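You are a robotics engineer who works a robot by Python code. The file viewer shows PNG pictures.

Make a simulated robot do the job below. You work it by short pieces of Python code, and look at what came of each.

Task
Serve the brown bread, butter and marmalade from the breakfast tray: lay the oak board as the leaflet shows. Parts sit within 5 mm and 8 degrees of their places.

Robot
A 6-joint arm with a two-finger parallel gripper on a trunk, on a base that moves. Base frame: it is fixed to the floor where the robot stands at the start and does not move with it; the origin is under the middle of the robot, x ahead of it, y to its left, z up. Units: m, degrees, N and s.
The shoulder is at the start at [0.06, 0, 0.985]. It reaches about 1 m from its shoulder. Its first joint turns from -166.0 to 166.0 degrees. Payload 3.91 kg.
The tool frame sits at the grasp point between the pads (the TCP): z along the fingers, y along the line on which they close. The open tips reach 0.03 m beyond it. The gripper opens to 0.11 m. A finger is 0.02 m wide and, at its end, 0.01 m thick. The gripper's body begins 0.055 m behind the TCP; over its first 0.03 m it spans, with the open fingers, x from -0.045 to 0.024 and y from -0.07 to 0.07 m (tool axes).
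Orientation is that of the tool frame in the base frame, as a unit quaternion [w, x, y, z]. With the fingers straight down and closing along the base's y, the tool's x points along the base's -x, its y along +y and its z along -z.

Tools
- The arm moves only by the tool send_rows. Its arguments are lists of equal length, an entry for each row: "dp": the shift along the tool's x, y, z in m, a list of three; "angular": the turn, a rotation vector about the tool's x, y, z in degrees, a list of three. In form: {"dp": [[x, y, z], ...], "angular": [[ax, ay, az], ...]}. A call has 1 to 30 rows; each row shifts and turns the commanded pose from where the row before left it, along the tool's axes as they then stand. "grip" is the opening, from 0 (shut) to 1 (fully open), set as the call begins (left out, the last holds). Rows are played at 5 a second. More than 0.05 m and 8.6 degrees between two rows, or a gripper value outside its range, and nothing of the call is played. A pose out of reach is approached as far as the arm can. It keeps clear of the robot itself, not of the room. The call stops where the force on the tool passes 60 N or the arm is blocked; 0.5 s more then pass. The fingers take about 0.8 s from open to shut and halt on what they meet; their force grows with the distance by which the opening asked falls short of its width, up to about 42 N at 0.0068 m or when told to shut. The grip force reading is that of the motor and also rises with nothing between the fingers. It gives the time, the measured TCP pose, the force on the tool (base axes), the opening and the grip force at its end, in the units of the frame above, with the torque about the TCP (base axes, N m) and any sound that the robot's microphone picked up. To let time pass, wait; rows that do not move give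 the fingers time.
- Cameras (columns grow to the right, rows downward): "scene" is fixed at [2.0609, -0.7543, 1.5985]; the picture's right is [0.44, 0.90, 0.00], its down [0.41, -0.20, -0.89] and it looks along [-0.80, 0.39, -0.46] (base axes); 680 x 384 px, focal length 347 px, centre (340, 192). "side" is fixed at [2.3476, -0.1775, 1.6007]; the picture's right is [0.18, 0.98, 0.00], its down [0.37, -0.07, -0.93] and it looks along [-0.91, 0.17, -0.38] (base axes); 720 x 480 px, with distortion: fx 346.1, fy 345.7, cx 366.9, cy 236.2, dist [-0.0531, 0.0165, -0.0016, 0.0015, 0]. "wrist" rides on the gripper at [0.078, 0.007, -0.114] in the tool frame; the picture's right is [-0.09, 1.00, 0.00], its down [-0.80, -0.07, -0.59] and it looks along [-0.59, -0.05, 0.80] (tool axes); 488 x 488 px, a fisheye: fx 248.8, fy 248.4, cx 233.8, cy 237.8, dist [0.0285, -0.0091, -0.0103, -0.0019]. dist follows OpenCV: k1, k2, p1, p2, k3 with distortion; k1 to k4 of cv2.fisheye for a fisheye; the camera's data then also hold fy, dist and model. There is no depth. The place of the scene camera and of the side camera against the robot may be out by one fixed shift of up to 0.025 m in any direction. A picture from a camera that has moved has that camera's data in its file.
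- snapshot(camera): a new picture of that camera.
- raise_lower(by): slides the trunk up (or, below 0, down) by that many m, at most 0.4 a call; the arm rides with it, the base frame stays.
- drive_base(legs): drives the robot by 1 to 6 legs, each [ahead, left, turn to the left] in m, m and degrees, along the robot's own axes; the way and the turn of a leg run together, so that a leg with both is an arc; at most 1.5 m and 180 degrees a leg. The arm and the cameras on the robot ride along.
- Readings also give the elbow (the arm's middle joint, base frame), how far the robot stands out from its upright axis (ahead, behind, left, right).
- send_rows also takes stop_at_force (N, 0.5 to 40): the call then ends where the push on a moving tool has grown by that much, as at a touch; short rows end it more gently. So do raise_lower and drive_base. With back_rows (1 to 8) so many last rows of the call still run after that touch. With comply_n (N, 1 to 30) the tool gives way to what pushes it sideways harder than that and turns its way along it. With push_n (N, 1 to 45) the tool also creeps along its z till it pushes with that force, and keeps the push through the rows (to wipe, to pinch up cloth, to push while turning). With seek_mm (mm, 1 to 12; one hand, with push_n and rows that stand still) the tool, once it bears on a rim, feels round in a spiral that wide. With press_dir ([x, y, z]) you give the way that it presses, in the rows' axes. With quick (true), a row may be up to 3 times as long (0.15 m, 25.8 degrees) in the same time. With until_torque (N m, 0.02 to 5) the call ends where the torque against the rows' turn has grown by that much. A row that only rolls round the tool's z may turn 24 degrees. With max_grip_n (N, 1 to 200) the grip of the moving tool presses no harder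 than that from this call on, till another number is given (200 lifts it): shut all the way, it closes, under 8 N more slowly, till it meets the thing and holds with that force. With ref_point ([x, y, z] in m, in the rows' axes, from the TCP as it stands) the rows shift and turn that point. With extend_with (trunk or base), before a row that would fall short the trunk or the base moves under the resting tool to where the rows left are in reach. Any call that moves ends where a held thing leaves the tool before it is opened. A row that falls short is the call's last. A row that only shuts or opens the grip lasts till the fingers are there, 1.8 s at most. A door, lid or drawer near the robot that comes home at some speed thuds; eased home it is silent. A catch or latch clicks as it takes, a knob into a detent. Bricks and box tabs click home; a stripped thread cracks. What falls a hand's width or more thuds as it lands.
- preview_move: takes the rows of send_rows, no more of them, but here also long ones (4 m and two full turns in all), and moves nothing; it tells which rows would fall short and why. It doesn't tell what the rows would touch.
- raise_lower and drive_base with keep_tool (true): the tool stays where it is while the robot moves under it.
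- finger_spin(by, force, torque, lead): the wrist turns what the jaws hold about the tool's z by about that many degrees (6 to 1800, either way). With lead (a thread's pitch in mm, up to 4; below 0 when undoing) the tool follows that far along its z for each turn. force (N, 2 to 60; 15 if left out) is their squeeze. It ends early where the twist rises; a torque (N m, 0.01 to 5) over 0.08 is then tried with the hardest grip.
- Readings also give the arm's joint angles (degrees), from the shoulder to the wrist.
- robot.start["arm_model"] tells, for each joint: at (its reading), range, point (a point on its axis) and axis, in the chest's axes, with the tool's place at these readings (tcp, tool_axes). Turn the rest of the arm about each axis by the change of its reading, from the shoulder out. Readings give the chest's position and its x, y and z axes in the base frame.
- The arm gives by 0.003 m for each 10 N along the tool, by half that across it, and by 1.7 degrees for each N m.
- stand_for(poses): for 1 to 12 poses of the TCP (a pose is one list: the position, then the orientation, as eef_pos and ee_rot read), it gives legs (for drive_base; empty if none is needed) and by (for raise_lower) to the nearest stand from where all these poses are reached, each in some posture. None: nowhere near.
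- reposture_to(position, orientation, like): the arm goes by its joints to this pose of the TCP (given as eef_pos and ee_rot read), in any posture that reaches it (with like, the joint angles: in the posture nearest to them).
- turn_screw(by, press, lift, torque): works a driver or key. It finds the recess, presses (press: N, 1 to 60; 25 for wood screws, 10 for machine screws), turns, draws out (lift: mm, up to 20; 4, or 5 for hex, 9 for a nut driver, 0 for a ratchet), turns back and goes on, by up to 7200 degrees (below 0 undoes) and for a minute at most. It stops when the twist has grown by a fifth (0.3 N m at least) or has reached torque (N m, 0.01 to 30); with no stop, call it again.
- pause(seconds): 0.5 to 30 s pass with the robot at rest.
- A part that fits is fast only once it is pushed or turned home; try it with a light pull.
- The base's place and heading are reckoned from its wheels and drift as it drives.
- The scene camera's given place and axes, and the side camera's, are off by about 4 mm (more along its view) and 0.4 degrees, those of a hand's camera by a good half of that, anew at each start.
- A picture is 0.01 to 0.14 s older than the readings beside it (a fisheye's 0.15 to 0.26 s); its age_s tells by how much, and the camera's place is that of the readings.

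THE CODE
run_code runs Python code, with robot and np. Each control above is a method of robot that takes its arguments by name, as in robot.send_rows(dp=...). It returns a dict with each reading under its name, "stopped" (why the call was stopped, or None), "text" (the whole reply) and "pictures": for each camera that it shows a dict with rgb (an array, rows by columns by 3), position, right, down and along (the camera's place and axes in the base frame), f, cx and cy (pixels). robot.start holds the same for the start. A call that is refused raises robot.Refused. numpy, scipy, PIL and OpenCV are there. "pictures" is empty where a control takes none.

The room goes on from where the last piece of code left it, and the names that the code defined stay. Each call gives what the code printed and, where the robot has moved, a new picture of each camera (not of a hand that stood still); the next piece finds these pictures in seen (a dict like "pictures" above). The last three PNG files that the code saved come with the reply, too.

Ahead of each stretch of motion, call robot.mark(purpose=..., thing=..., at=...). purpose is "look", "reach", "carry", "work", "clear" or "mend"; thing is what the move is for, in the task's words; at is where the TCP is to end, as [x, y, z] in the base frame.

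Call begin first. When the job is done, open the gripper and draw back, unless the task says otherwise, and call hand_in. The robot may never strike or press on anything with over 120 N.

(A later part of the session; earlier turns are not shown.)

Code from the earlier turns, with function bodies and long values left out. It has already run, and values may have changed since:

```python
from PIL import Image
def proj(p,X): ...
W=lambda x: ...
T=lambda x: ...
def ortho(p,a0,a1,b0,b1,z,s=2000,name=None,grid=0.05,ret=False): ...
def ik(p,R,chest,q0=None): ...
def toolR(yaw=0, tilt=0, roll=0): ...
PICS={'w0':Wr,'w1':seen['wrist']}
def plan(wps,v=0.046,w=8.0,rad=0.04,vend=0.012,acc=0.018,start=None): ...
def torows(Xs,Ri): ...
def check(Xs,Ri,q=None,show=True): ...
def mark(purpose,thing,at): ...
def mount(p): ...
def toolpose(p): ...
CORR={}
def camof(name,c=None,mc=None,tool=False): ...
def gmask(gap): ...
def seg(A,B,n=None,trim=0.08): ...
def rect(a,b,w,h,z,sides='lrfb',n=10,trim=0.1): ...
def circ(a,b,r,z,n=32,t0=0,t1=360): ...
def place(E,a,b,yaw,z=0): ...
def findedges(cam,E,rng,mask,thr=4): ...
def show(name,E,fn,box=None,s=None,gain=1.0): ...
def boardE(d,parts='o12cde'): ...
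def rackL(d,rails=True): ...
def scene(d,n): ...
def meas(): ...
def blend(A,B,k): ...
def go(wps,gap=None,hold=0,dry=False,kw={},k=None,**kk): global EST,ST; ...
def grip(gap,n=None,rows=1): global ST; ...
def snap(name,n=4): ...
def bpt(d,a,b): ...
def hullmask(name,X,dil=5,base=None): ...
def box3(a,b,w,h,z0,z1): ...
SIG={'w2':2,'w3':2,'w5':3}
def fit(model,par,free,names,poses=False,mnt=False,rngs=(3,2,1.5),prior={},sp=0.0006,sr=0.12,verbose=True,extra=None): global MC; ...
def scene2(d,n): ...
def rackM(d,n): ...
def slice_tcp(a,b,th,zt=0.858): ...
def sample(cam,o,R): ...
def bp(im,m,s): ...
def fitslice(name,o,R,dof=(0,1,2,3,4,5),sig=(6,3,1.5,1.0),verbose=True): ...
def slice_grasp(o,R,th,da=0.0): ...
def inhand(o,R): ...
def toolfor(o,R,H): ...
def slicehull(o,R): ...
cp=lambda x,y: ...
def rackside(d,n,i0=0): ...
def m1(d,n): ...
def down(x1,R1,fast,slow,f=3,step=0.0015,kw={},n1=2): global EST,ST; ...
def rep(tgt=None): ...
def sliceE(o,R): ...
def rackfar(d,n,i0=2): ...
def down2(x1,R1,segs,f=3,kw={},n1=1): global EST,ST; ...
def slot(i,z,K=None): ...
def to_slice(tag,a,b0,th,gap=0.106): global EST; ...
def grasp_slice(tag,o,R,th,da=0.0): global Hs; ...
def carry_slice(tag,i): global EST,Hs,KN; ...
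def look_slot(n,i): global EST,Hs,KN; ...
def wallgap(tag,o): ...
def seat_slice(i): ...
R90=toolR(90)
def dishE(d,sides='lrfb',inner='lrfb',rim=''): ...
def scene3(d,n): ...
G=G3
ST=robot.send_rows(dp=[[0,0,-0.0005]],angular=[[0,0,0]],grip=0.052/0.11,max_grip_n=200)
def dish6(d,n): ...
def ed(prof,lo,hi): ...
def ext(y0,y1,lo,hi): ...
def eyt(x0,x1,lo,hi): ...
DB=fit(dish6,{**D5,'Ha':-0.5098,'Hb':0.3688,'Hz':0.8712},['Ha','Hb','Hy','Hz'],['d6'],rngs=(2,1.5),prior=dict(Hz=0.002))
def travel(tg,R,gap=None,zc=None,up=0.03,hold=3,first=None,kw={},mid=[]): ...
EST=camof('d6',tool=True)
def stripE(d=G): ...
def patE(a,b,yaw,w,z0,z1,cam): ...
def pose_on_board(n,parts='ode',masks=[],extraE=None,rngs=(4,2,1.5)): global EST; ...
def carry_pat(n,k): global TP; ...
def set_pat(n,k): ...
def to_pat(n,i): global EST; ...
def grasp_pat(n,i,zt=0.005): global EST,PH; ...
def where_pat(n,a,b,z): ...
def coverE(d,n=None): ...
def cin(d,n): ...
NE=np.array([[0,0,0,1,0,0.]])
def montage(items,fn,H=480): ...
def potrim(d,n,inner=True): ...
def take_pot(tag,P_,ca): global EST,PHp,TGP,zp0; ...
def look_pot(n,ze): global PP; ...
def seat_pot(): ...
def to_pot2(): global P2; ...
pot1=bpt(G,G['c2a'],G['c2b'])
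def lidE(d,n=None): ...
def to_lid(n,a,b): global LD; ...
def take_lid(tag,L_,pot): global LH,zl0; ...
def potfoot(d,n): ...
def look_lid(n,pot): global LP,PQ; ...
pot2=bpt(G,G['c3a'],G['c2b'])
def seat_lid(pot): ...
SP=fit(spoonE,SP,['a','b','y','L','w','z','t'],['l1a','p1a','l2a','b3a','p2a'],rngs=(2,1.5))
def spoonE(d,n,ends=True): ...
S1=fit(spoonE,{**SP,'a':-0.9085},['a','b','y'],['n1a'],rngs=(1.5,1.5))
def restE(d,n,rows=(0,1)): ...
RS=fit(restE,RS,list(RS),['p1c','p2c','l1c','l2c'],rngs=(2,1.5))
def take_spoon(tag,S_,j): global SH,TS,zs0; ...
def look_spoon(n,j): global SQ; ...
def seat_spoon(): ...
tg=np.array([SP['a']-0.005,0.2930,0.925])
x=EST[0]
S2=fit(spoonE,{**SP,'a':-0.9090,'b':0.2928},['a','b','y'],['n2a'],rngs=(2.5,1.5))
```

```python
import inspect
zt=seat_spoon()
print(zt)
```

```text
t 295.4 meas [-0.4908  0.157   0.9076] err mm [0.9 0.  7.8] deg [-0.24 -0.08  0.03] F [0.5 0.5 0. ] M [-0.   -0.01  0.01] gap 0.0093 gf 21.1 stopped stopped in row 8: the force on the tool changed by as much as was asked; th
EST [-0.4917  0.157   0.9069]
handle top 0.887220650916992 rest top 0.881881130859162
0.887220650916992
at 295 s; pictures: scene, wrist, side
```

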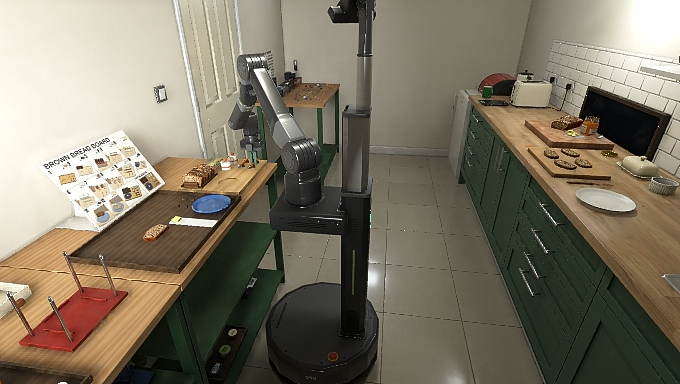

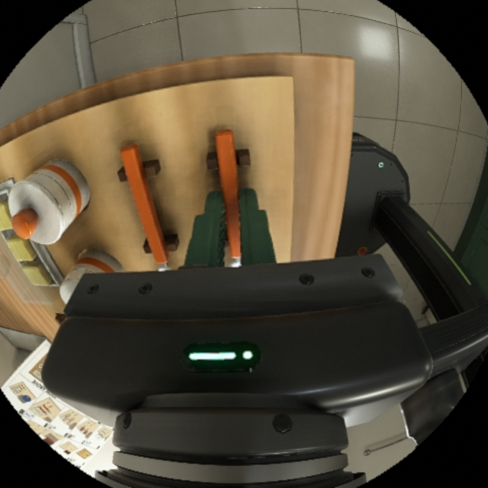

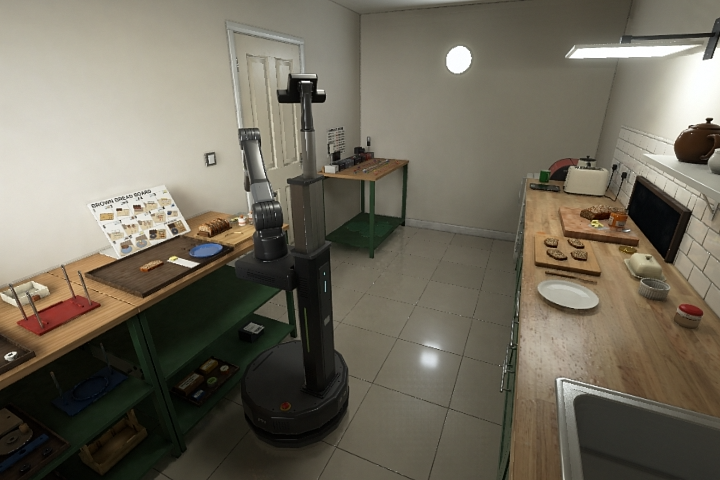

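```python
import inspect
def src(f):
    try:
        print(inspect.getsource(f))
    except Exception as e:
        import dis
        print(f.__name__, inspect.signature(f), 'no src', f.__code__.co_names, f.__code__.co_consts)
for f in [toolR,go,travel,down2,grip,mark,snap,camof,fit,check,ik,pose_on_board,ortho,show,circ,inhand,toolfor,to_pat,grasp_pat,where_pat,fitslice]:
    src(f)
print(list(PICS.keys()))
print(G)
```

```text
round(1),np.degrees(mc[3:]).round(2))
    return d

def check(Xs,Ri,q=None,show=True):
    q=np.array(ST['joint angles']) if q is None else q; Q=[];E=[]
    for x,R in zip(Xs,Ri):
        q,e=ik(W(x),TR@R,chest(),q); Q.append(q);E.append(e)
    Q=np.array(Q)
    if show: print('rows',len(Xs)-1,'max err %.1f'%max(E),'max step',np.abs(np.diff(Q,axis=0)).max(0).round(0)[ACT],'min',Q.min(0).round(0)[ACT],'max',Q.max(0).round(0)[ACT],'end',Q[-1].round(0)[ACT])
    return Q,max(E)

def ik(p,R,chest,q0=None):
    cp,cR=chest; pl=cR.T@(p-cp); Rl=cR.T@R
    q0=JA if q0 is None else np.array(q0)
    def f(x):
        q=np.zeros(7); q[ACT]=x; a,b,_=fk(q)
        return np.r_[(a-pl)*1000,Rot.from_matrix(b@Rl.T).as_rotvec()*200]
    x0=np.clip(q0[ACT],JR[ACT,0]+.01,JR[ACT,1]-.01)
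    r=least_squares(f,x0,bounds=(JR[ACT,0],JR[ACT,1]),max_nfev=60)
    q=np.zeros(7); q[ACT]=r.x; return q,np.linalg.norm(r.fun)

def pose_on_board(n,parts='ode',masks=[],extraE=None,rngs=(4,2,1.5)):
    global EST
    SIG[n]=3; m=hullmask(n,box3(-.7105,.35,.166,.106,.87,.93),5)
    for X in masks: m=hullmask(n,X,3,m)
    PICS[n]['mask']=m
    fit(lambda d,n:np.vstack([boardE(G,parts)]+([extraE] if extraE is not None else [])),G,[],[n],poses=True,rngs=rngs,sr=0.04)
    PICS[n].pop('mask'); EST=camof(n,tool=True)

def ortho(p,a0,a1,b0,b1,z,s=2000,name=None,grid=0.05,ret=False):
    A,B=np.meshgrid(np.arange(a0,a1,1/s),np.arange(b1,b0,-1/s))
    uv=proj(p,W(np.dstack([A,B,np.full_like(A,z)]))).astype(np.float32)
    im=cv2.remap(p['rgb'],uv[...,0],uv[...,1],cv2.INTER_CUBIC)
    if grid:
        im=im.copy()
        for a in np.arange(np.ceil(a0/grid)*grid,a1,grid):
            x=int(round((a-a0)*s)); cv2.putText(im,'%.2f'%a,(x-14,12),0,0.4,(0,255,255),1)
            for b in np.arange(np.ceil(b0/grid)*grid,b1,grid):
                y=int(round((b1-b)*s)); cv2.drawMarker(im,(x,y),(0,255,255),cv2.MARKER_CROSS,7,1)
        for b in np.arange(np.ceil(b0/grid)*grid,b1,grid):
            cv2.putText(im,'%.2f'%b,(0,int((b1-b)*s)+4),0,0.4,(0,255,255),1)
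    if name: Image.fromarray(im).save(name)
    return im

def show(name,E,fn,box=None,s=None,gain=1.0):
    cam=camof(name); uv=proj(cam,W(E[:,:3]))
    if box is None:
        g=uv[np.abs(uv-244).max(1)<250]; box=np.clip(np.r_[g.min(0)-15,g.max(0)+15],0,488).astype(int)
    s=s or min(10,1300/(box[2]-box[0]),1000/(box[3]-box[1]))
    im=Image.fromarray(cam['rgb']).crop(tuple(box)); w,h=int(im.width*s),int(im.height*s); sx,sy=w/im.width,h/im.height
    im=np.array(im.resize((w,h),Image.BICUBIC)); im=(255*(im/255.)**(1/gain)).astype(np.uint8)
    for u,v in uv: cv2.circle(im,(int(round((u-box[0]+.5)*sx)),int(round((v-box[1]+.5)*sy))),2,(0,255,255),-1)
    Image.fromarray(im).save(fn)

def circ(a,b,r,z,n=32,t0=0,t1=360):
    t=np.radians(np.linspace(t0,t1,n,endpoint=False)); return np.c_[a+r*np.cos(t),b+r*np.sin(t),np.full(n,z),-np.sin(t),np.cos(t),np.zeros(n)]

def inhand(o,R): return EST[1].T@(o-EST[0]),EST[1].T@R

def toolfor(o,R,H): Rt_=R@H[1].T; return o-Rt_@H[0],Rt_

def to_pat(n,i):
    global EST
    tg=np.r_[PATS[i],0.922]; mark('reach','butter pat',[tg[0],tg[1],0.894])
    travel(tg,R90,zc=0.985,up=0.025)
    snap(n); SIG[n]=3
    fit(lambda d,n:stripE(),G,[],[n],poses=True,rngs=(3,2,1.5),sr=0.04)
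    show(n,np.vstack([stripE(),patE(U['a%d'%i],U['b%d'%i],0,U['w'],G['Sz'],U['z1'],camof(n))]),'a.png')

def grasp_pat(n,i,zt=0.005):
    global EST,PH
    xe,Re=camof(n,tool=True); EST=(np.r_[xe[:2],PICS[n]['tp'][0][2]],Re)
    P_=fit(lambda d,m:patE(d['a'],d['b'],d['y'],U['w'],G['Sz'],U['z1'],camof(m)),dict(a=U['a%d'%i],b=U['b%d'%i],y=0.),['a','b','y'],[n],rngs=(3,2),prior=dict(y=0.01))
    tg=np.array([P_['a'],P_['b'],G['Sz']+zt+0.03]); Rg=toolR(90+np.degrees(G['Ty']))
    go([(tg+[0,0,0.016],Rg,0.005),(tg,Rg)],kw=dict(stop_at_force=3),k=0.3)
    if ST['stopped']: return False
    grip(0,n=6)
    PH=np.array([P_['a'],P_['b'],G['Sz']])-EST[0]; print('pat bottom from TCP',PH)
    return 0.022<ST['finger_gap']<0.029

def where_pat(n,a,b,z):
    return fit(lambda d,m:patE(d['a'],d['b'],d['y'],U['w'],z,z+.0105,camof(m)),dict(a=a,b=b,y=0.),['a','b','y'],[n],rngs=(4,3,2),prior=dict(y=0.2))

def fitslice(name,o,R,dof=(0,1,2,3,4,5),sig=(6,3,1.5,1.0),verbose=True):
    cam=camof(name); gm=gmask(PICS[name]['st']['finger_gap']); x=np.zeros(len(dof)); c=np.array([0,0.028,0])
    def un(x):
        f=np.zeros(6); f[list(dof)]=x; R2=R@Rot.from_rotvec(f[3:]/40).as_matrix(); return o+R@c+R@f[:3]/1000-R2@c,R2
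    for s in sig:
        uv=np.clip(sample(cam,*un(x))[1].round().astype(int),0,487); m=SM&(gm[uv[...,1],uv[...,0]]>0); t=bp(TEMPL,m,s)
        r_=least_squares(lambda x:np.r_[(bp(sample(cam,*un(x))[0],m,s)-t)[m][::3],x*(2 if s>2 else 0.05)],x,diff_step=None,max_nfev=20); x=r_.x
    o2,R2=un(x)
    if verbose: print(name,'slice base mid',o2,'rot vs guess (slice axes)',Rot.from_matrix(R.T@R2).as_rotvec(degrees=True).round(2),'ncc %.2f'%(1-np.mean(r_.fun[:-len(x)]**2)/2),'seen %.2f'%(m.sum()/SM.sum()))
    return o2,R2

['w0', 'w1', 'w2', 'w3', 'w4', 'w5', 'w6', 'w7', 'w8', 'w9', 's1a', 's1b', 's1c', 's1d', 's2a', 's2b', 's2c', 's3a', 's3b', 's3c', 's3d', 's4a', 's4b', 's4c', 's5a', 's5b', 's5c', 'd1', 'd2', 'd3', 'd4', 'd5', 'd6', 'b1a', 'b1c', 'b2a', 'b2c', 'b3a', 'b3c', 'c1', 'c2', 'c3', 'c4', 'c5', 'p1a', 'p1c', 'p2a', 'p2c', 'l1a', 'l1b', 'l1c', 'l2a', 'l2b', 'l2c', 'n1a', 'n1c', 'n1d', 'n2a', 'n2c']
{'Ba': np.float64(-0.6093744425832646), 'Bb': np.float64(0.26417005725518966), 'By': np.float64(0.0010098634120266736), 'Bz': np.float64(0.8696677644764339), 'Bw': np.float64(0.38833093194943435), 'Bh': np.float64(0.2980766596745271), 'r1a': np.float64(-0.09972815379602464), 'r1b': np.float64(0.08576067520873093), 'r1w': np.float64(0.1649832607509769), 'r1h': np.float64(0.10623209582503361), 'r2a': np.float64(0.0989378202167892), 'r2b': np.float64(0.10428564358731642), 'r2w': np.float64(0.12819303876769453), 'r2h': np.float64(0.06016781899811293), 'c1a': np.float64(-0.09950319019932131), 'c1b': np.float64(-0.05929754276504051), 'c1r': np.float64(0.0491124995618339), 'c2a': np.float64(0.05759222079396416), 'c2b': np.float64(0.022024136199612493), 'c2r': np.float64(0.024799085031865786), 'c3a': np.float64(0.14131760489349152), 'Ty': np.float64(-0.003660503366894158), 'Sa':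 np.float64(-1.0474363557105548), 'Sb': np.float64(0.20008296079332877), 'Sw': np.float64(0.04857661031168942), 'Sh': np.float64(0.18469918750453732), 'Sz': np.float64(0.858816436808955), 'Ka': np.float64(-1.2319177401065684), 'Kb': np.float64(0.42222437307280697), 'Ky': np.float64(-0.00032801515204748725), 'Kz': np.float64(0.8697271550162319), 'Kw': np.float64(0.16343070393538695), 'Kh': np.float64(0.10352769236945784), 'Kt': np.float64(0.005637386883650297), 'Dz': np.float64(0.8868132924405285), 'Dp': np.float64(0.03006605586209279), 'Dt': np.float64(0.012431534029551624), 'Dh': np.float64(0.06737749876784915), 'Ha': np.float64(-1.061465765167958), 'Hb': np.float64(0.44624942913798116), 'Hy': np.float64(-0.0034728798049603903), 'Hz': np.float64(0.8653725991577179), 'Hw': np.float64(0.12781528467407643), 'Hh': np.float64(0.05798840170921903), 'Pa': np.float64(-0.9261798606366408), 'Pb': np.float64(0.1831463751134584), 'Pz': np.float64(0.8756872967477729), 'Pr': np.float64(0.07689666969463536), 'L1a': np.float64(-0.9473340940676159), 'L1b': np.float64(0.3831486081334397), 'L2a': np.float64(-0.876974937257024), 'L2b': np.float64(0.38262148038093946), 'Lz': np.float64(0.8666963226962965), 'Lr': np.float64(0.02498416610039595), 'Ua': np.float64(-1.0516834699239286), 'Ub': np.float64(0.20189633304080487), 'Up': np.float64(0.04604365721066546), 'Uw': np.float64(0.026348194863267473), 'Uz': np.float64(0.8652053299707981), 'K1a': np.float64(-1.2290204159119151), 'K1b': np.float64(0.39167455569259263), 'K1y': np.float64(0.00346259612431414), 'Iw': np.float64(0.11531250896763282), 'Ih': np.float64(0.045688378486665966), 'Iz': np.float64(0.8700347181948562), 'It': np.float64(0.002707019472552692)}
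at 295 s; pictures: none, as the robot has not moved
```

```python
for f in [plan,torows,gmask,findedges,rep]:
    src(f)
E=circ(G['Pa'],G['Pb'],G['Pr'],G['Pz'],n=48)
ims=[]
for n in ['b1a','b2a','b3a','n1a','n2a','s1b','s2a','s1d']:
    c=camof(n); uv=proj(c,W(E[:,:3])); print(n,T(c['position']).round(3),uv.min(0).round(),uv.max(0).round())
    ims.append(PICS[n]['rgb'])
Image.fromarray(np.vstack([np.hstack(ims[:4]),np.hstack(ims[4:])])).save('a.png')
```

```text
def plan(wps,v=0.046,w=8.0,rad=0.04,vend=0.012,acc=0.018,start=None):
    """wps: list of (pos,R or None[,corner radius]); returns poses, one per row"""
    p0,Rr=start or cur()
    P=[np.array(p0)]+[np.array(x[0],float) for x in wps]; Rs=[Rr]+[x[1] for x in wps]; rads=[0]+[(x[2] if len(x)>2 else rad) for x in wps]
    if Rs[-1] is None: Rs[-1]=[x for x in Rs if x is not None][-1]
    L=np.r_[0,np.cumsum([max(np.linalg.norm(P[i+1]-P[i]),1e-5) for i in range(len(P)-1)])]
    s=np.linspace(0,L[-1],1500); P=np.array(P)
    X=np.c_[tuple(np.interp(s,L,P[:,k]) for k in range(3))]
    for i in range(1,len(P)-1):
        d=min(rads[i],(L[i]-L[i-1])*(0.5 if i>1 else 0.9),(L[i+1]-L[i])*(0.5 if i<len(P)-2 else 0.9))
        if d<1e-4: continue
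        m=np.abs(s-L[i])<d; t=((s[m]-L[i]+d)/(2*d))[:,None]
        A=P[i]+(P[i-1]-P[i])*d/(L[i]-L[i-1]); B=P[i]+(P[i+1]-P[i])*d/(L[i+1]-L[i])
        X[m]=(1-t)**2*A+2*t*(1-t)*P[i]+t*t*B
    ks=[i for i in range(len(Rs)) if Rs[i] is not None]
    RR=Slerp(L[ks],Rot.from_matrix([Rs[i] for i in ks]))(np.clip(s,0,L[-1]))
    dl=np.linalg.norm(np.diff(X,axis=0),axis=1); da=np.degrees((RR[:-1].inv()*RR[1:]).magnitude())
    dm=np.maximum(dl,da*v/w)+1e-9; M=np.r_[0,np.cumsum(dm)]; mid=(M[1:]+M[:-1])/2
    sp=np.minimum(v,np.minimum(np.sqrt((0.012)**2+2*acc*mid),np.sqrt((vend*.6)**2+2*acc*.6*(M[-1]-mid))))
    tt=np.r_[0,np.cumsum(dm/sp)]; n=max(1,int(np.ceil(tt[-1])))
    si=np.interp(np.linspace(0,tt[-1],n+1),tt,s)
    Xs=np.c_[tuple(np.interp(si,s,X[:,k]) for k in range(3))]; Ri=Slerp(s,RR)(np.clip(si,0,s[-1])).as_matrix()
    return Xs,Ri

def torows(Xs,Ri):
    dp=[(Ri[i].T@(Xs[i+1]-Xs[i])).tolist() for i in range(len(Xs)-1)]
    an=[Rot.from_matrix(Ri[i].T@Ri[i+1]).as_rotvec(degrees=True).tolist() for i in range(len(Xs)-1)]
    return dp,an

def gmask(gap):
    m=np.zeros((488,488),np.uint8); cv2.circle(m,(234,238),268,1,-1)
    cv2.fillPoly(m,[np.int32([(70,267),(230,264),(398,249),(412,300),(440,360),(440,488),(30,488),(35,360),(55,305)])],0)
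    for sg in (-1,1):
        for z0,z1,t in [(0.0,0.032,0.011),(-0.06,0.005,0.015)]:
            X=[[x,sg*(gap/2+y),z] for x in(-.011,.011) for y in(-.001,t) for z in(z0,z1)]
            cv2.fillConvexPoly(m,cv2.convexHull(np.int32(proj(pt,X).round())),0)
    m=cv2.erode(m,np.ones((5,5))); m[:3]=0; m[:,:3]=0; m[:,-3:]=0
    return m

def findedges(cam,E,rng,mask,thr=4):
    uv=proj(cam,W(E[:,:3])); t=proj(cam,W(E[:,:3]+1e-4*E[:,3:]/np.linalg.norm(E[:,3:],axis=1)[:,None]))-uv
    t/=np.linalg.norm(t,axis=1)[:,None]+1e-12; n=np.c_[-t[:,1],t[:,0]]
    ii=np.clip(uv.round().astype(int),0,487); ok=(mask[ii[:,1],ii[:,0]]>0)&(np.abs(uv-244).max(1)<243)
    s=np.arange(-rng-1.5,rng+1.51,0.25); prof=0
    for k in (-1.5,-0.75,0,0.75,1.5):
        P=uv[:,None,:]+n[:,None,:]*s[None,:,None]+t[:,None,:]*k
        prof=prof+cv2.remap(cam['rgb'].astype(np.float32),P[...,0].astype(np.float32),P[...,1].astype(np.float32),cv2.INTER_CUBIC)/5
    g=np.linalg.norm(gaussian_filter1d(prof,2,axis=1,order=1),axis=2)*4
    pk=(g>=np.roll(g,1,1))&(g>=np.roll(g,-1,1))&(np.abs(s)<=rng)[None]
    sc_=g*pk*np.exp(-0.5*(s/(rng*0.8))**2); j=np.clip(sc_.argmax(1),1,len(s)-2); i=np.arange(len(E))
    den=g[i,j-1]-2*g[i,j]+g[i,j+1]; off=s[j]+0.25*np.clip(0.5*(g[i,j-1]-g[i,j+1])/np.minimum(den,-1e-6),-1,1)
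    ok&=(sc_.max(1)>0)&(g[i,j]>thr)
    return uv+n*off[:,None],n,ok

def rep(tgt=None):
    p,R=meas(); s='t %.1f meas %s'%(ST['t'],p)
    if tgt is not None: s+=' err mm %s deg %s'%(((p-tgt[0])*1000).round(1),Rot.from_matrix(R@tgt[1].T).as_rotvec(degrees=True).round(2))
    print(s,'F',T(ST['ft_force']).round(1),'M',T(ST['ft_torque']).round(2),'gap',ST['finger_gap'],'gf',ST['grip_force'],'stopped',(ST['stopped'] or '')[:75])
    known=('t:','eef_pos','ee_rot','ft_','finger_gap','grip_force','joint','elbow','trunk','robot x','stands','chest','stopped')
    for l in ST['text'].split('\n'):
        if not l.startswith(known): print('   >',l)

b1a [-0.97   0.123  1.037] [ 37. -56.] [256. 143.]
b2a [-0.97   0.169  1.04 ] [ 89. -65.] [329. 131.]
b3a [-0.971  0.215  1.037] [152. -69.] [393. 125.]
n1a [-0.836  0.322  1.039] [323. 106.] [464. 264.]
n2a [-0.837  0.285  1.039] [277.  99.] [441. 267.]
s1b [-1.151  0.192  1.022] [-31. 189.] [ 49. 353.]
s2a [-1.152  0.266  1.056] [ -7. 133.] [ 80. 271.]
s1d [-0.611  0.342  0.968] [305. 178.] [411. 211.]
at 295 s; pictures: a.png
```

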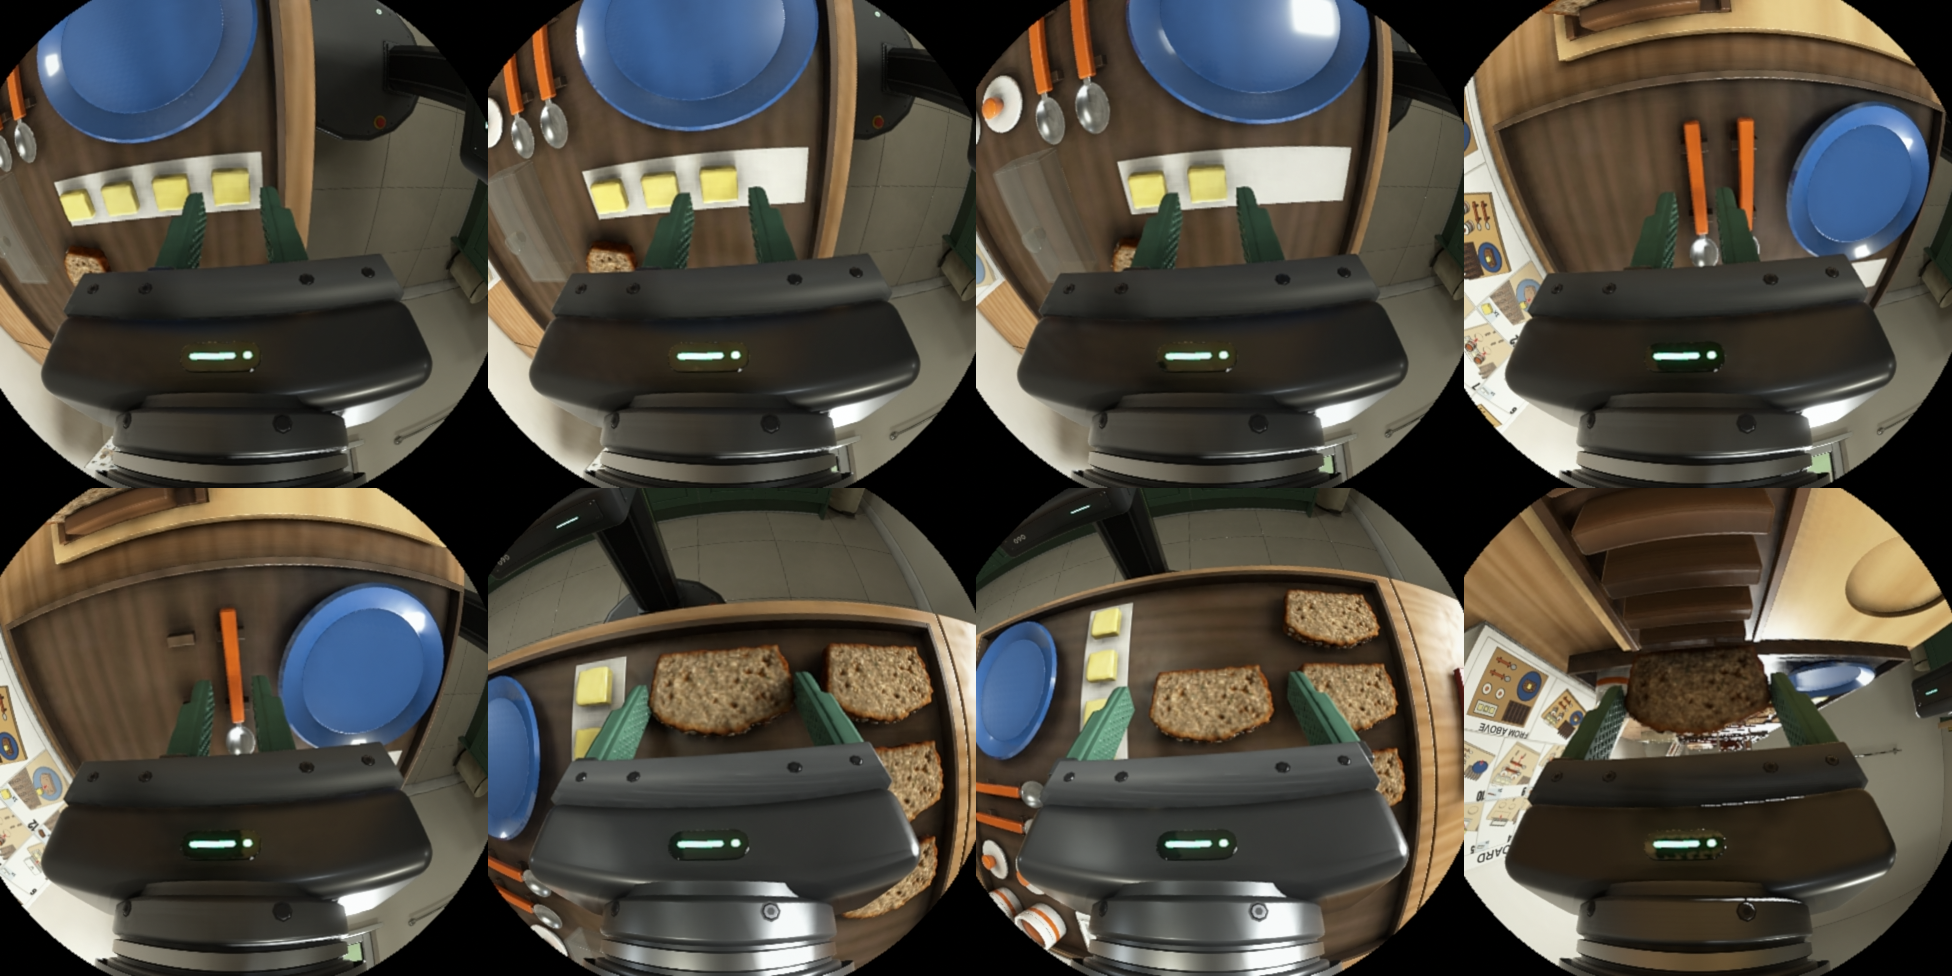

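```python
def big(n,box,s,gain=1.6):
    im=Image.fromarray(PICS[n]['rgb']).crop(box); im=np.array(im.resize((int(im.width*s),int(im.height*s)),Image.BICUBIC)); return (255*(im/255.)**(1/gain)).astype(np.uint8)
Image.fromarray(np.hstack([big('n1a',(310,90,480,275),5),big('n2a',(270,90,450,275),5)])).save('a.png')
Image.fromarray(big('b3a',(140,0,400,140),6)).save('b.png')
Image.fromarray(np.hstack([big('s1d',(320,150,430,230),9)])).save('c.png')
```

```text
at 295 s; pictures: a.png, b.png, c.png
```

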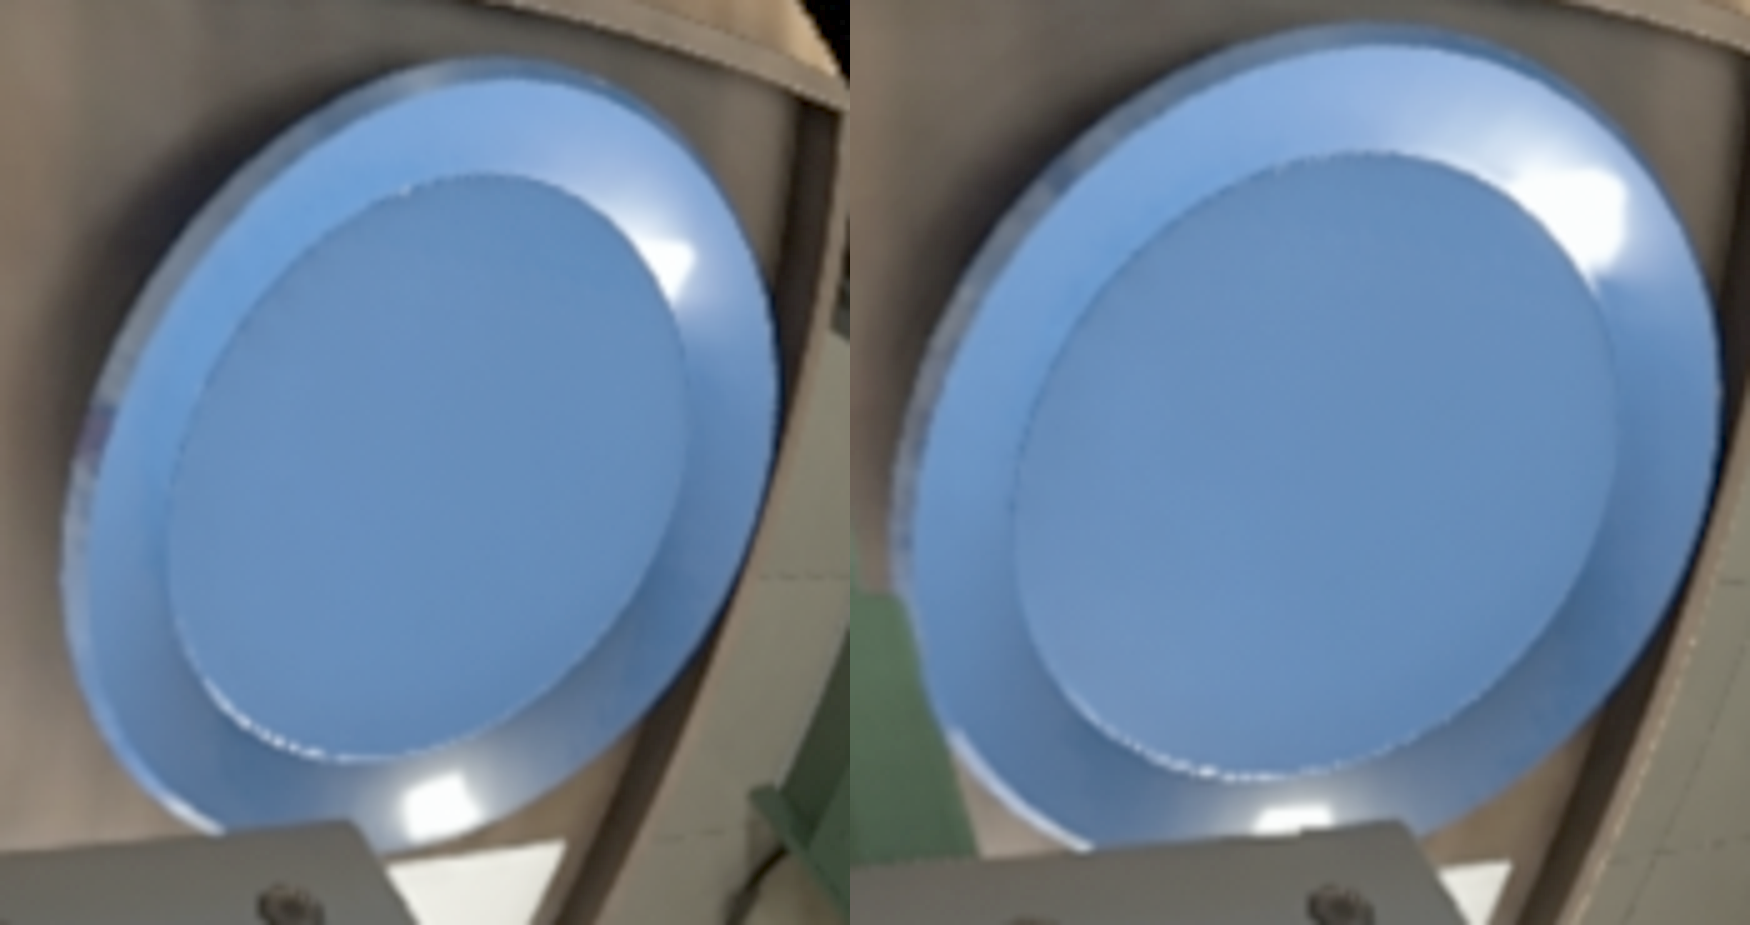

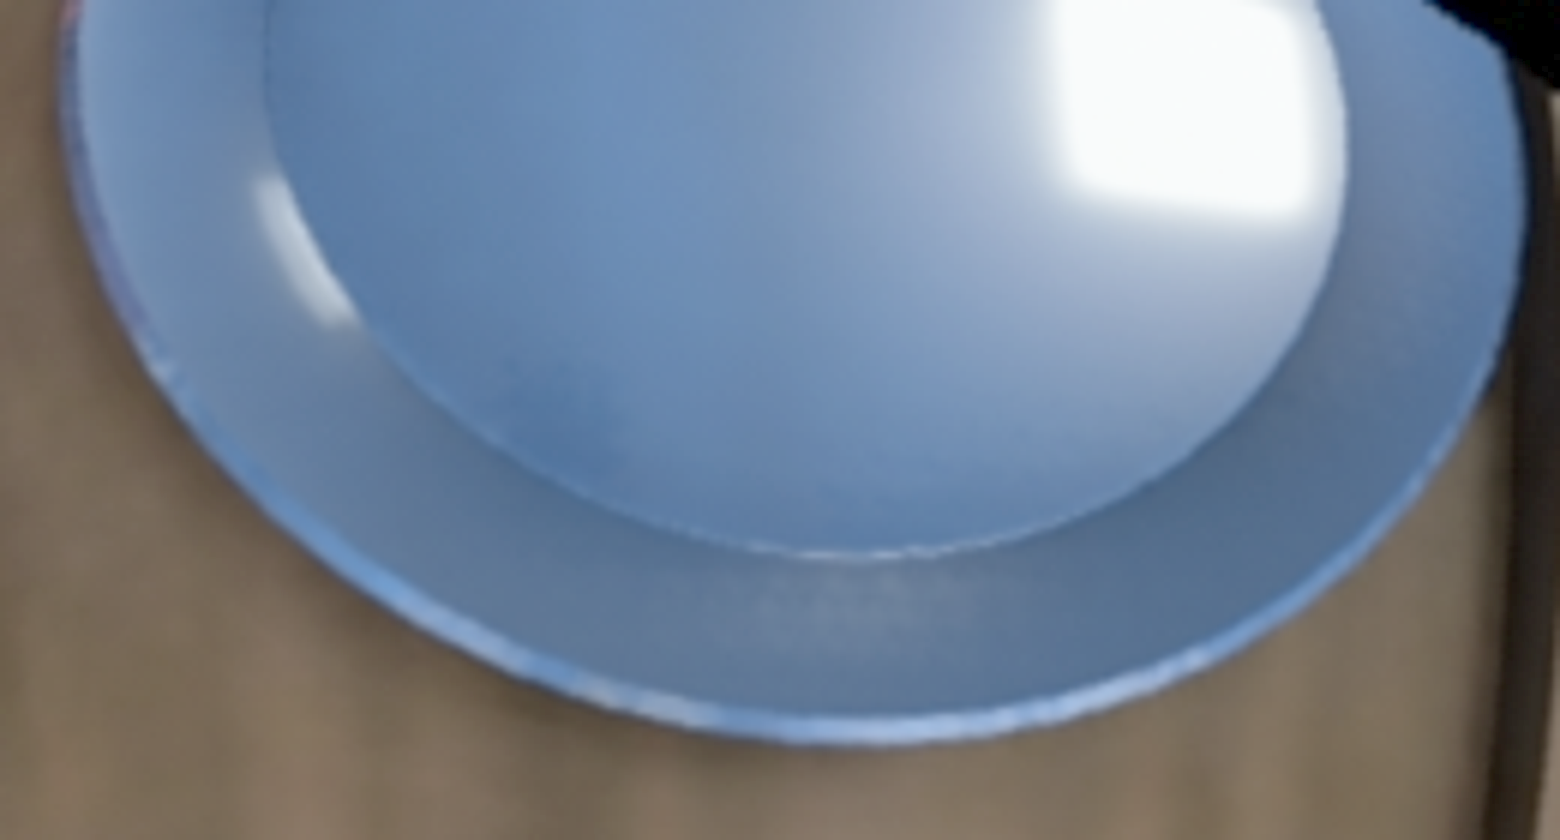

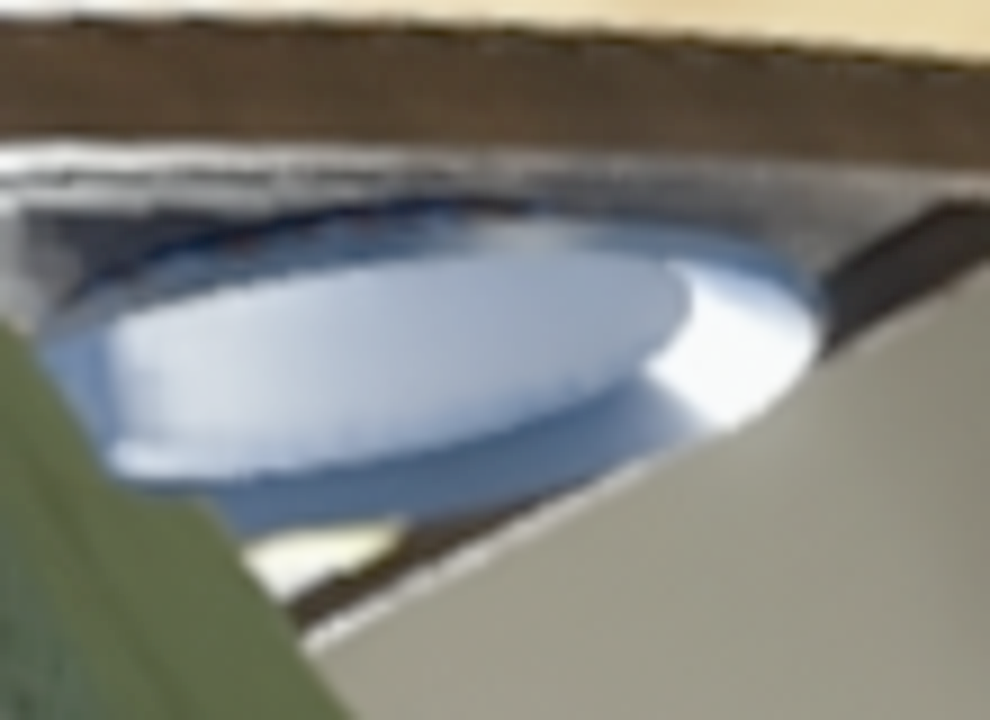

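```python
def platE(d,cam,parts='tei',n=60):
    cp=T(cam['position']); out=[]
    a,b=d['a'],d['b']
    def facing(E,nr,nz):
        u=(E[:,:2]-[a,b]); u/=np.linalg.norm(u,axis=1)[:,None]; N=np.c_[u*nr,np.full(len(u),nz)]
        v=cp-E[:,:3]; v/=np.linalg.norm(v,axis=1)[:,None]; return (N*v).sum(1)
    Et=circ(a,b,d['r1'],d['z1'],n=n); Ee=circ(a,b,d['r2'],d['z2'],n=n); Ei=circ(a,b,d['r3'],d['z3'],n=n)
    f=facing(circ(a,b,0.076,0.877,n=n) if 'sel' not in d else d['sel'],0.9,0.43)
    if 't' in parts: out.append(Et[(f<0)|(f>0.45)])
    if 'e' in parts: out.append(Ee[f>0.45])
    if 'i' in parts: out.append(Ei)
    return np.vstack(out)
PL=dict(a=-0.9262,b=0.1831,r1=0.0745,z1=0.880,r2=0.0769,z2=0.8757,r3=0.056,z3=0.868)
_selcache={}
def platE(d,cam,parts='tei',n=60,ref=None):
    ref=ref or PL
    cp=T(cam['position']); out=[]; a,b=d['a'],d['b']
    E0=circ(ref['a'],ref['b'],0.076,ref['z1']-0.002,n=n); u=(E0[:,:2]-[ref['a'],ref['b']])/0.076; N=np.c_[u*0.9,np.full(n,0.43)]
    v=cp-E0[:,:3]; v/=np.linalg.norm(v,axis=1)[:,None]; f=(N*v).sum(1)
    if 't' in parts: out.append(circ(a,b,d['r1'],d['z1'],n=n)[(f<0)|(f>0.45)])
    if 'e' in parts: out.append(circ(a,b,d['r2'],d['z2'],n=n)[f>0.45])
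    if 'i' in parts: out.append(circ(a,b,d['r3'],d['z3'],n=n))
    return np.vstack(out)
names=['b1a','b2a','b3a','n1a','n2a','s2a']
CAM0={n:camof(n) for n in names+['s1d','s1b']}
P1=fit(lambda d,n:platE(d,CAM0[n],'i'),PL,['a','b','r3','z3'],names,rngs=(4,3,2,1.5))
P2=fit(lambda d,n:platE(d,CAM0[n],'tei'),P1,['a','b','r1','z1','r2','z2','r3','z3'],names,rngs=(2,1.5,1.2,1.2))
show('n2a',platE(P2,CAM0['n2a']),'a.png',box=(270,90,450,275),gain=1.6)
show('b3a',platE(P2,CAM0['b3a']),'b.png',box=(140,0,400,140),gain=1.6)
show('s1d',platE(P2,CAM0['s1d']),'c.png',box=(320,150,430,230),gain=1.6)
```

```text
a=-0.9243(0.1) b=0.1836(0.1) r3=0.0583(0.1) z3=0.8682(0.1)
[('b1a', 35, 0.2), ('b2a', 36, 0.23), ('b3a', 33, 0.14), ('n1a', 57, 0.35), ('n2a', 48, 0.85), ('s2a', 55, 0.34)]
a=-0.9242(0.1) b=0.1836(0.1) r1=0.0752(0.1) z1=0.8782(0.2) r2=0.0784(0.3) z2=0.8754(0.6) r3=0.0583(0.1) z3=0.8682(0.1)
[('b1a', 45, 0.24), ('b2a', 41, 0.2), ('b3a', 36, 0.17), ('n1a', 95, 0.38), ('n2a', 72, 0.66), ('s2a', 92, 0.3)]
at 295 s; pictures: a.png, b.png, c.png
```

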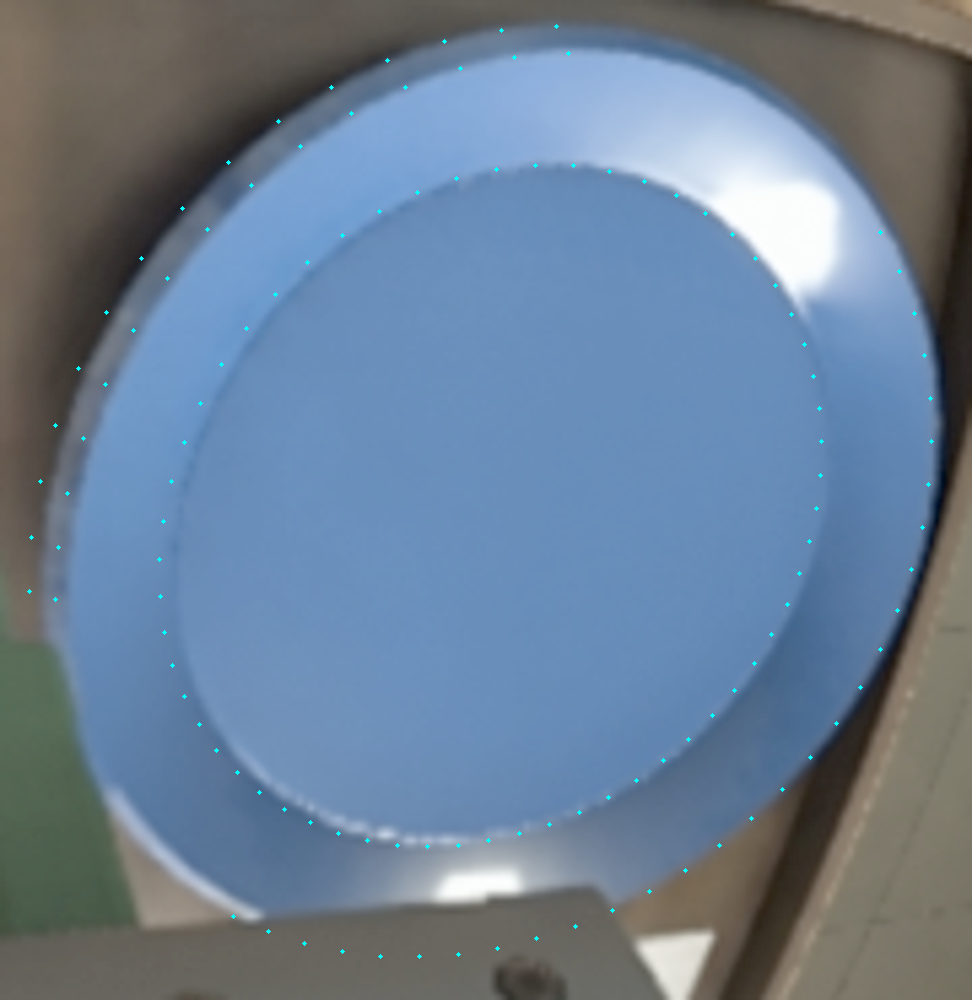

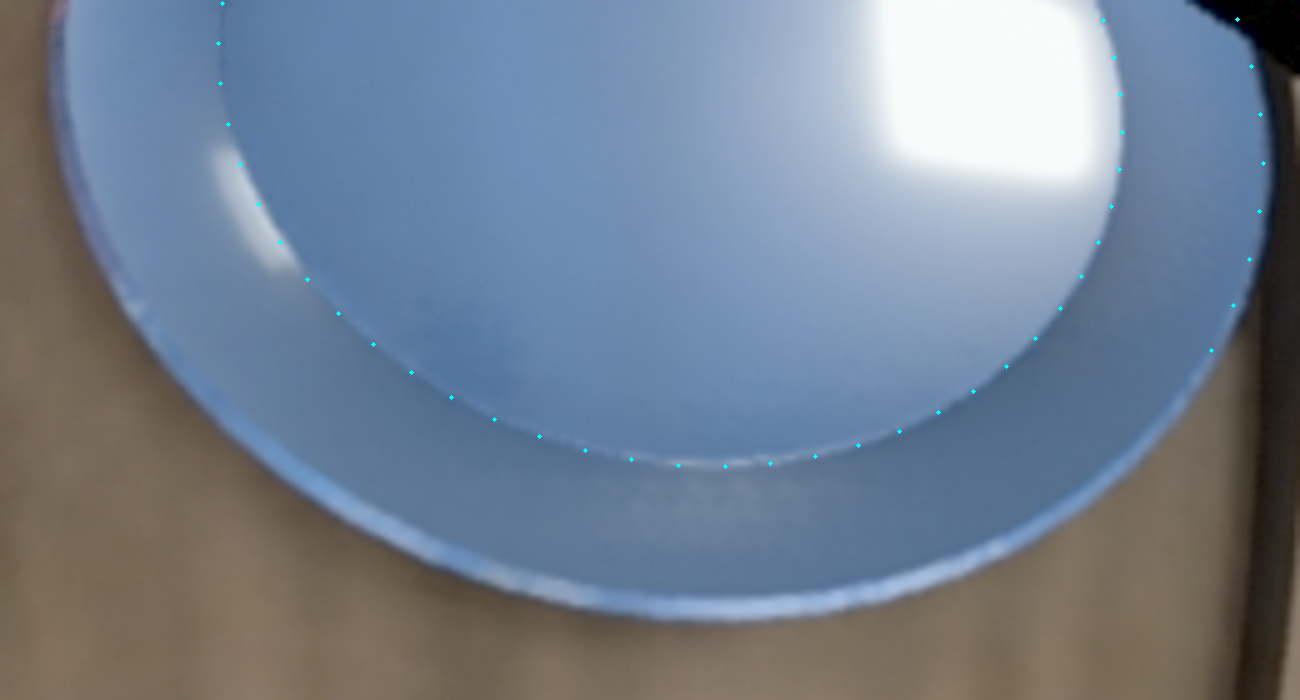

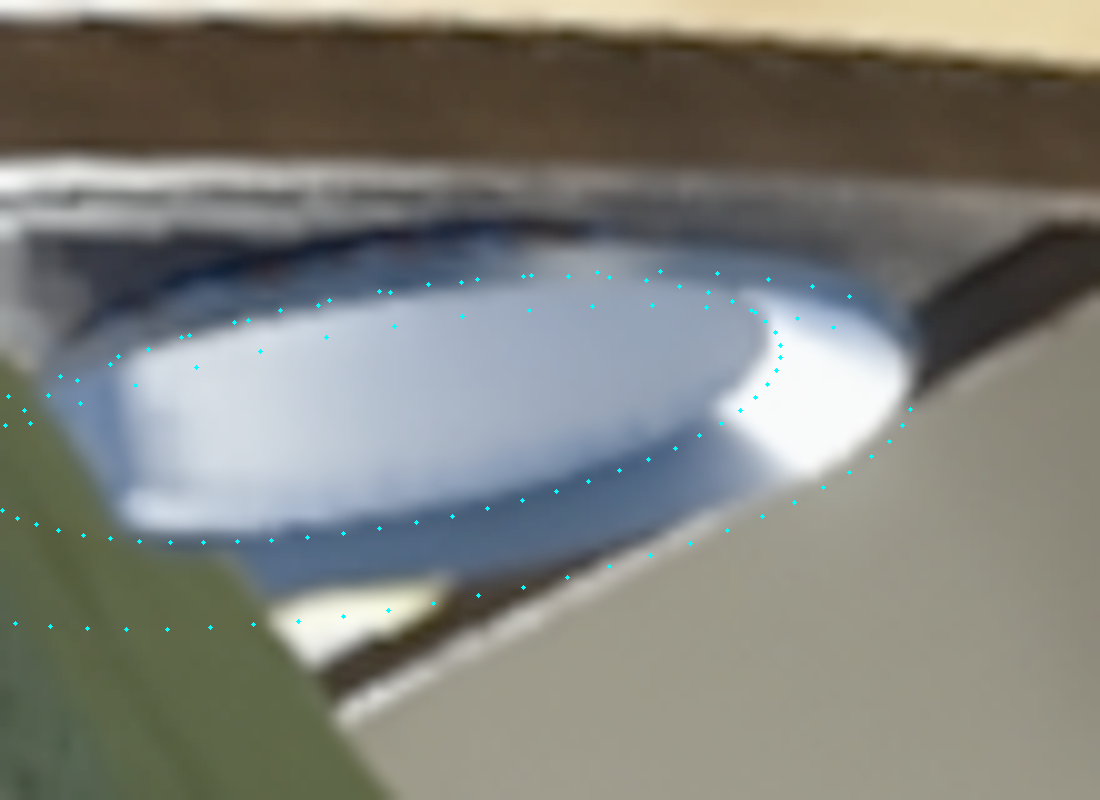

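```python
CORRbak={k:v.copy() for k,v in CORR.items()}
names=['b1a','b2a','b3a','n1a','n2a','s2a','s1b']
for n in names: print(n,SIG.get(n),CORR.get(n))
for n in names: SIG[n]=3
def mod(d,n):
    E=platE(d,CAM0[n],'tei',n=72)
    if n.startswith('b'): E=np.vstack([E,stripE()])
    return E
P3=dict(P2); P3.update(r1=0.0752,z1=0.8782,r2=0.0772,z2=0.8745)
P3=fit(lambda d,n:np.vstack([platE(d,CAM0[n],'i')]+([stripE()] if n.startswith('b') else [])),P3,['a','b','r3','z3'],names,poses=True,rngs=(4,3,2,1.5))
P3=fit(mod,P3,['a','b','r1','z1','r2','z2','r3','z3'],names,poses=True,rngs=(2,1.5,1.2,1.2))
show('n2a',platE(P3,CAM0['n2a']),'a.png',box=(270,90,450,275),gain=1.6)
show('b3a',platE(P3,CAM0['b3a']),'b.png',box=(140,0,400,140),gain=1.6)
show('s2a',platE(P3,CAM0['s2a']),'c.png',box=(0,120,100,285),gain=1.6)
```

```text
b1a 3 [-0.0005  0.0003  0.001   0.0003  0.0001  0.0009]
b2a 3 [-0.0003  0.0006  0.0028  0.0004  0.      0.0003]
b3a 3 [-0.001   0.0004  0.0019  0.0001  0.0001  0.0004]
n1a None None
n2a None None
s2a 1.2 [-0.0011 -0.0001 -0.0002  0.0006  0.0025  0.0002]
s1b None None
a=-0.9247(0.2) b=0.1835(0.3) r3=0.0578(0.2) z3=0.8690(0.8)
[('b1a', 81, 0.12), ('b2a', 86, 0.11), ('b3a', 84, 0.06), ('n1a', 60, 0.13), ('n2a', 60, 0.11), ('s2a', 58, 0.16), ('s1b', 30, 0.1)]
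   b1a [-0.2  0.3  1.2] [-0.02  0.14  0.15]
   b2a [-0.   0.3  2.6] [ 0.17  0.3  -0.02]
   b3a [-1.   0.3  1.9] [ 0.06 -0.   -0.01]
   n1a [-0.8  0.1  1.3] [ 0.03 -0.08 -0.09]
   n2a [-1.3  0.9  0.2] [ 0.17 -0.16 -0.1 ]
   s2a [-1.8  0.9  0.6] [-0.04  0.07  0.07]
   s1b [0.7 0.9 1.3] [-0.06 -0.15  0.13]
a=-0.9247(0.2) b=0.1835(0.3) r1=0.0746(0.3) z1=0.8784(0.8) r2=0.0775(0.4) z2=0.8749(0.8) r3=0.0578(0.2) z3=0.8691(0.8)
[('b1a', 99, 0.12), ('b2a', 101, 0.1), ('b3a', 95, 0.06), ('n1a', 137, 0.13), ('n2a', 126, 0.13), ('s2a', 131, 0.09), ('s1b', 81, 0.06)]
   b1a [-0.1  0.4  1.2] [-0.05  0.16  0.16]
   b2a [-0.   0.4  2.6] [ 0.15  0.28 -0.01]
   b3a [-1.   0.3  1.9] [ 0.05 -0.01 -0.01]
   n1a [-0.9  0.2  1.4] [ 0.02 -0.08 -0.09]
   n2a [-1.4  0.9 -0. ] [ 0.14 -0.14 -0.11]
   s2a [-1.9  0.9  0.3] [-0.02 -0.04  0.07]
   s1b [0.6 0.9 1.4] [-0.07 -0.17  0.14]
at 295 s; pictures: a.png, b.png, c.png
```

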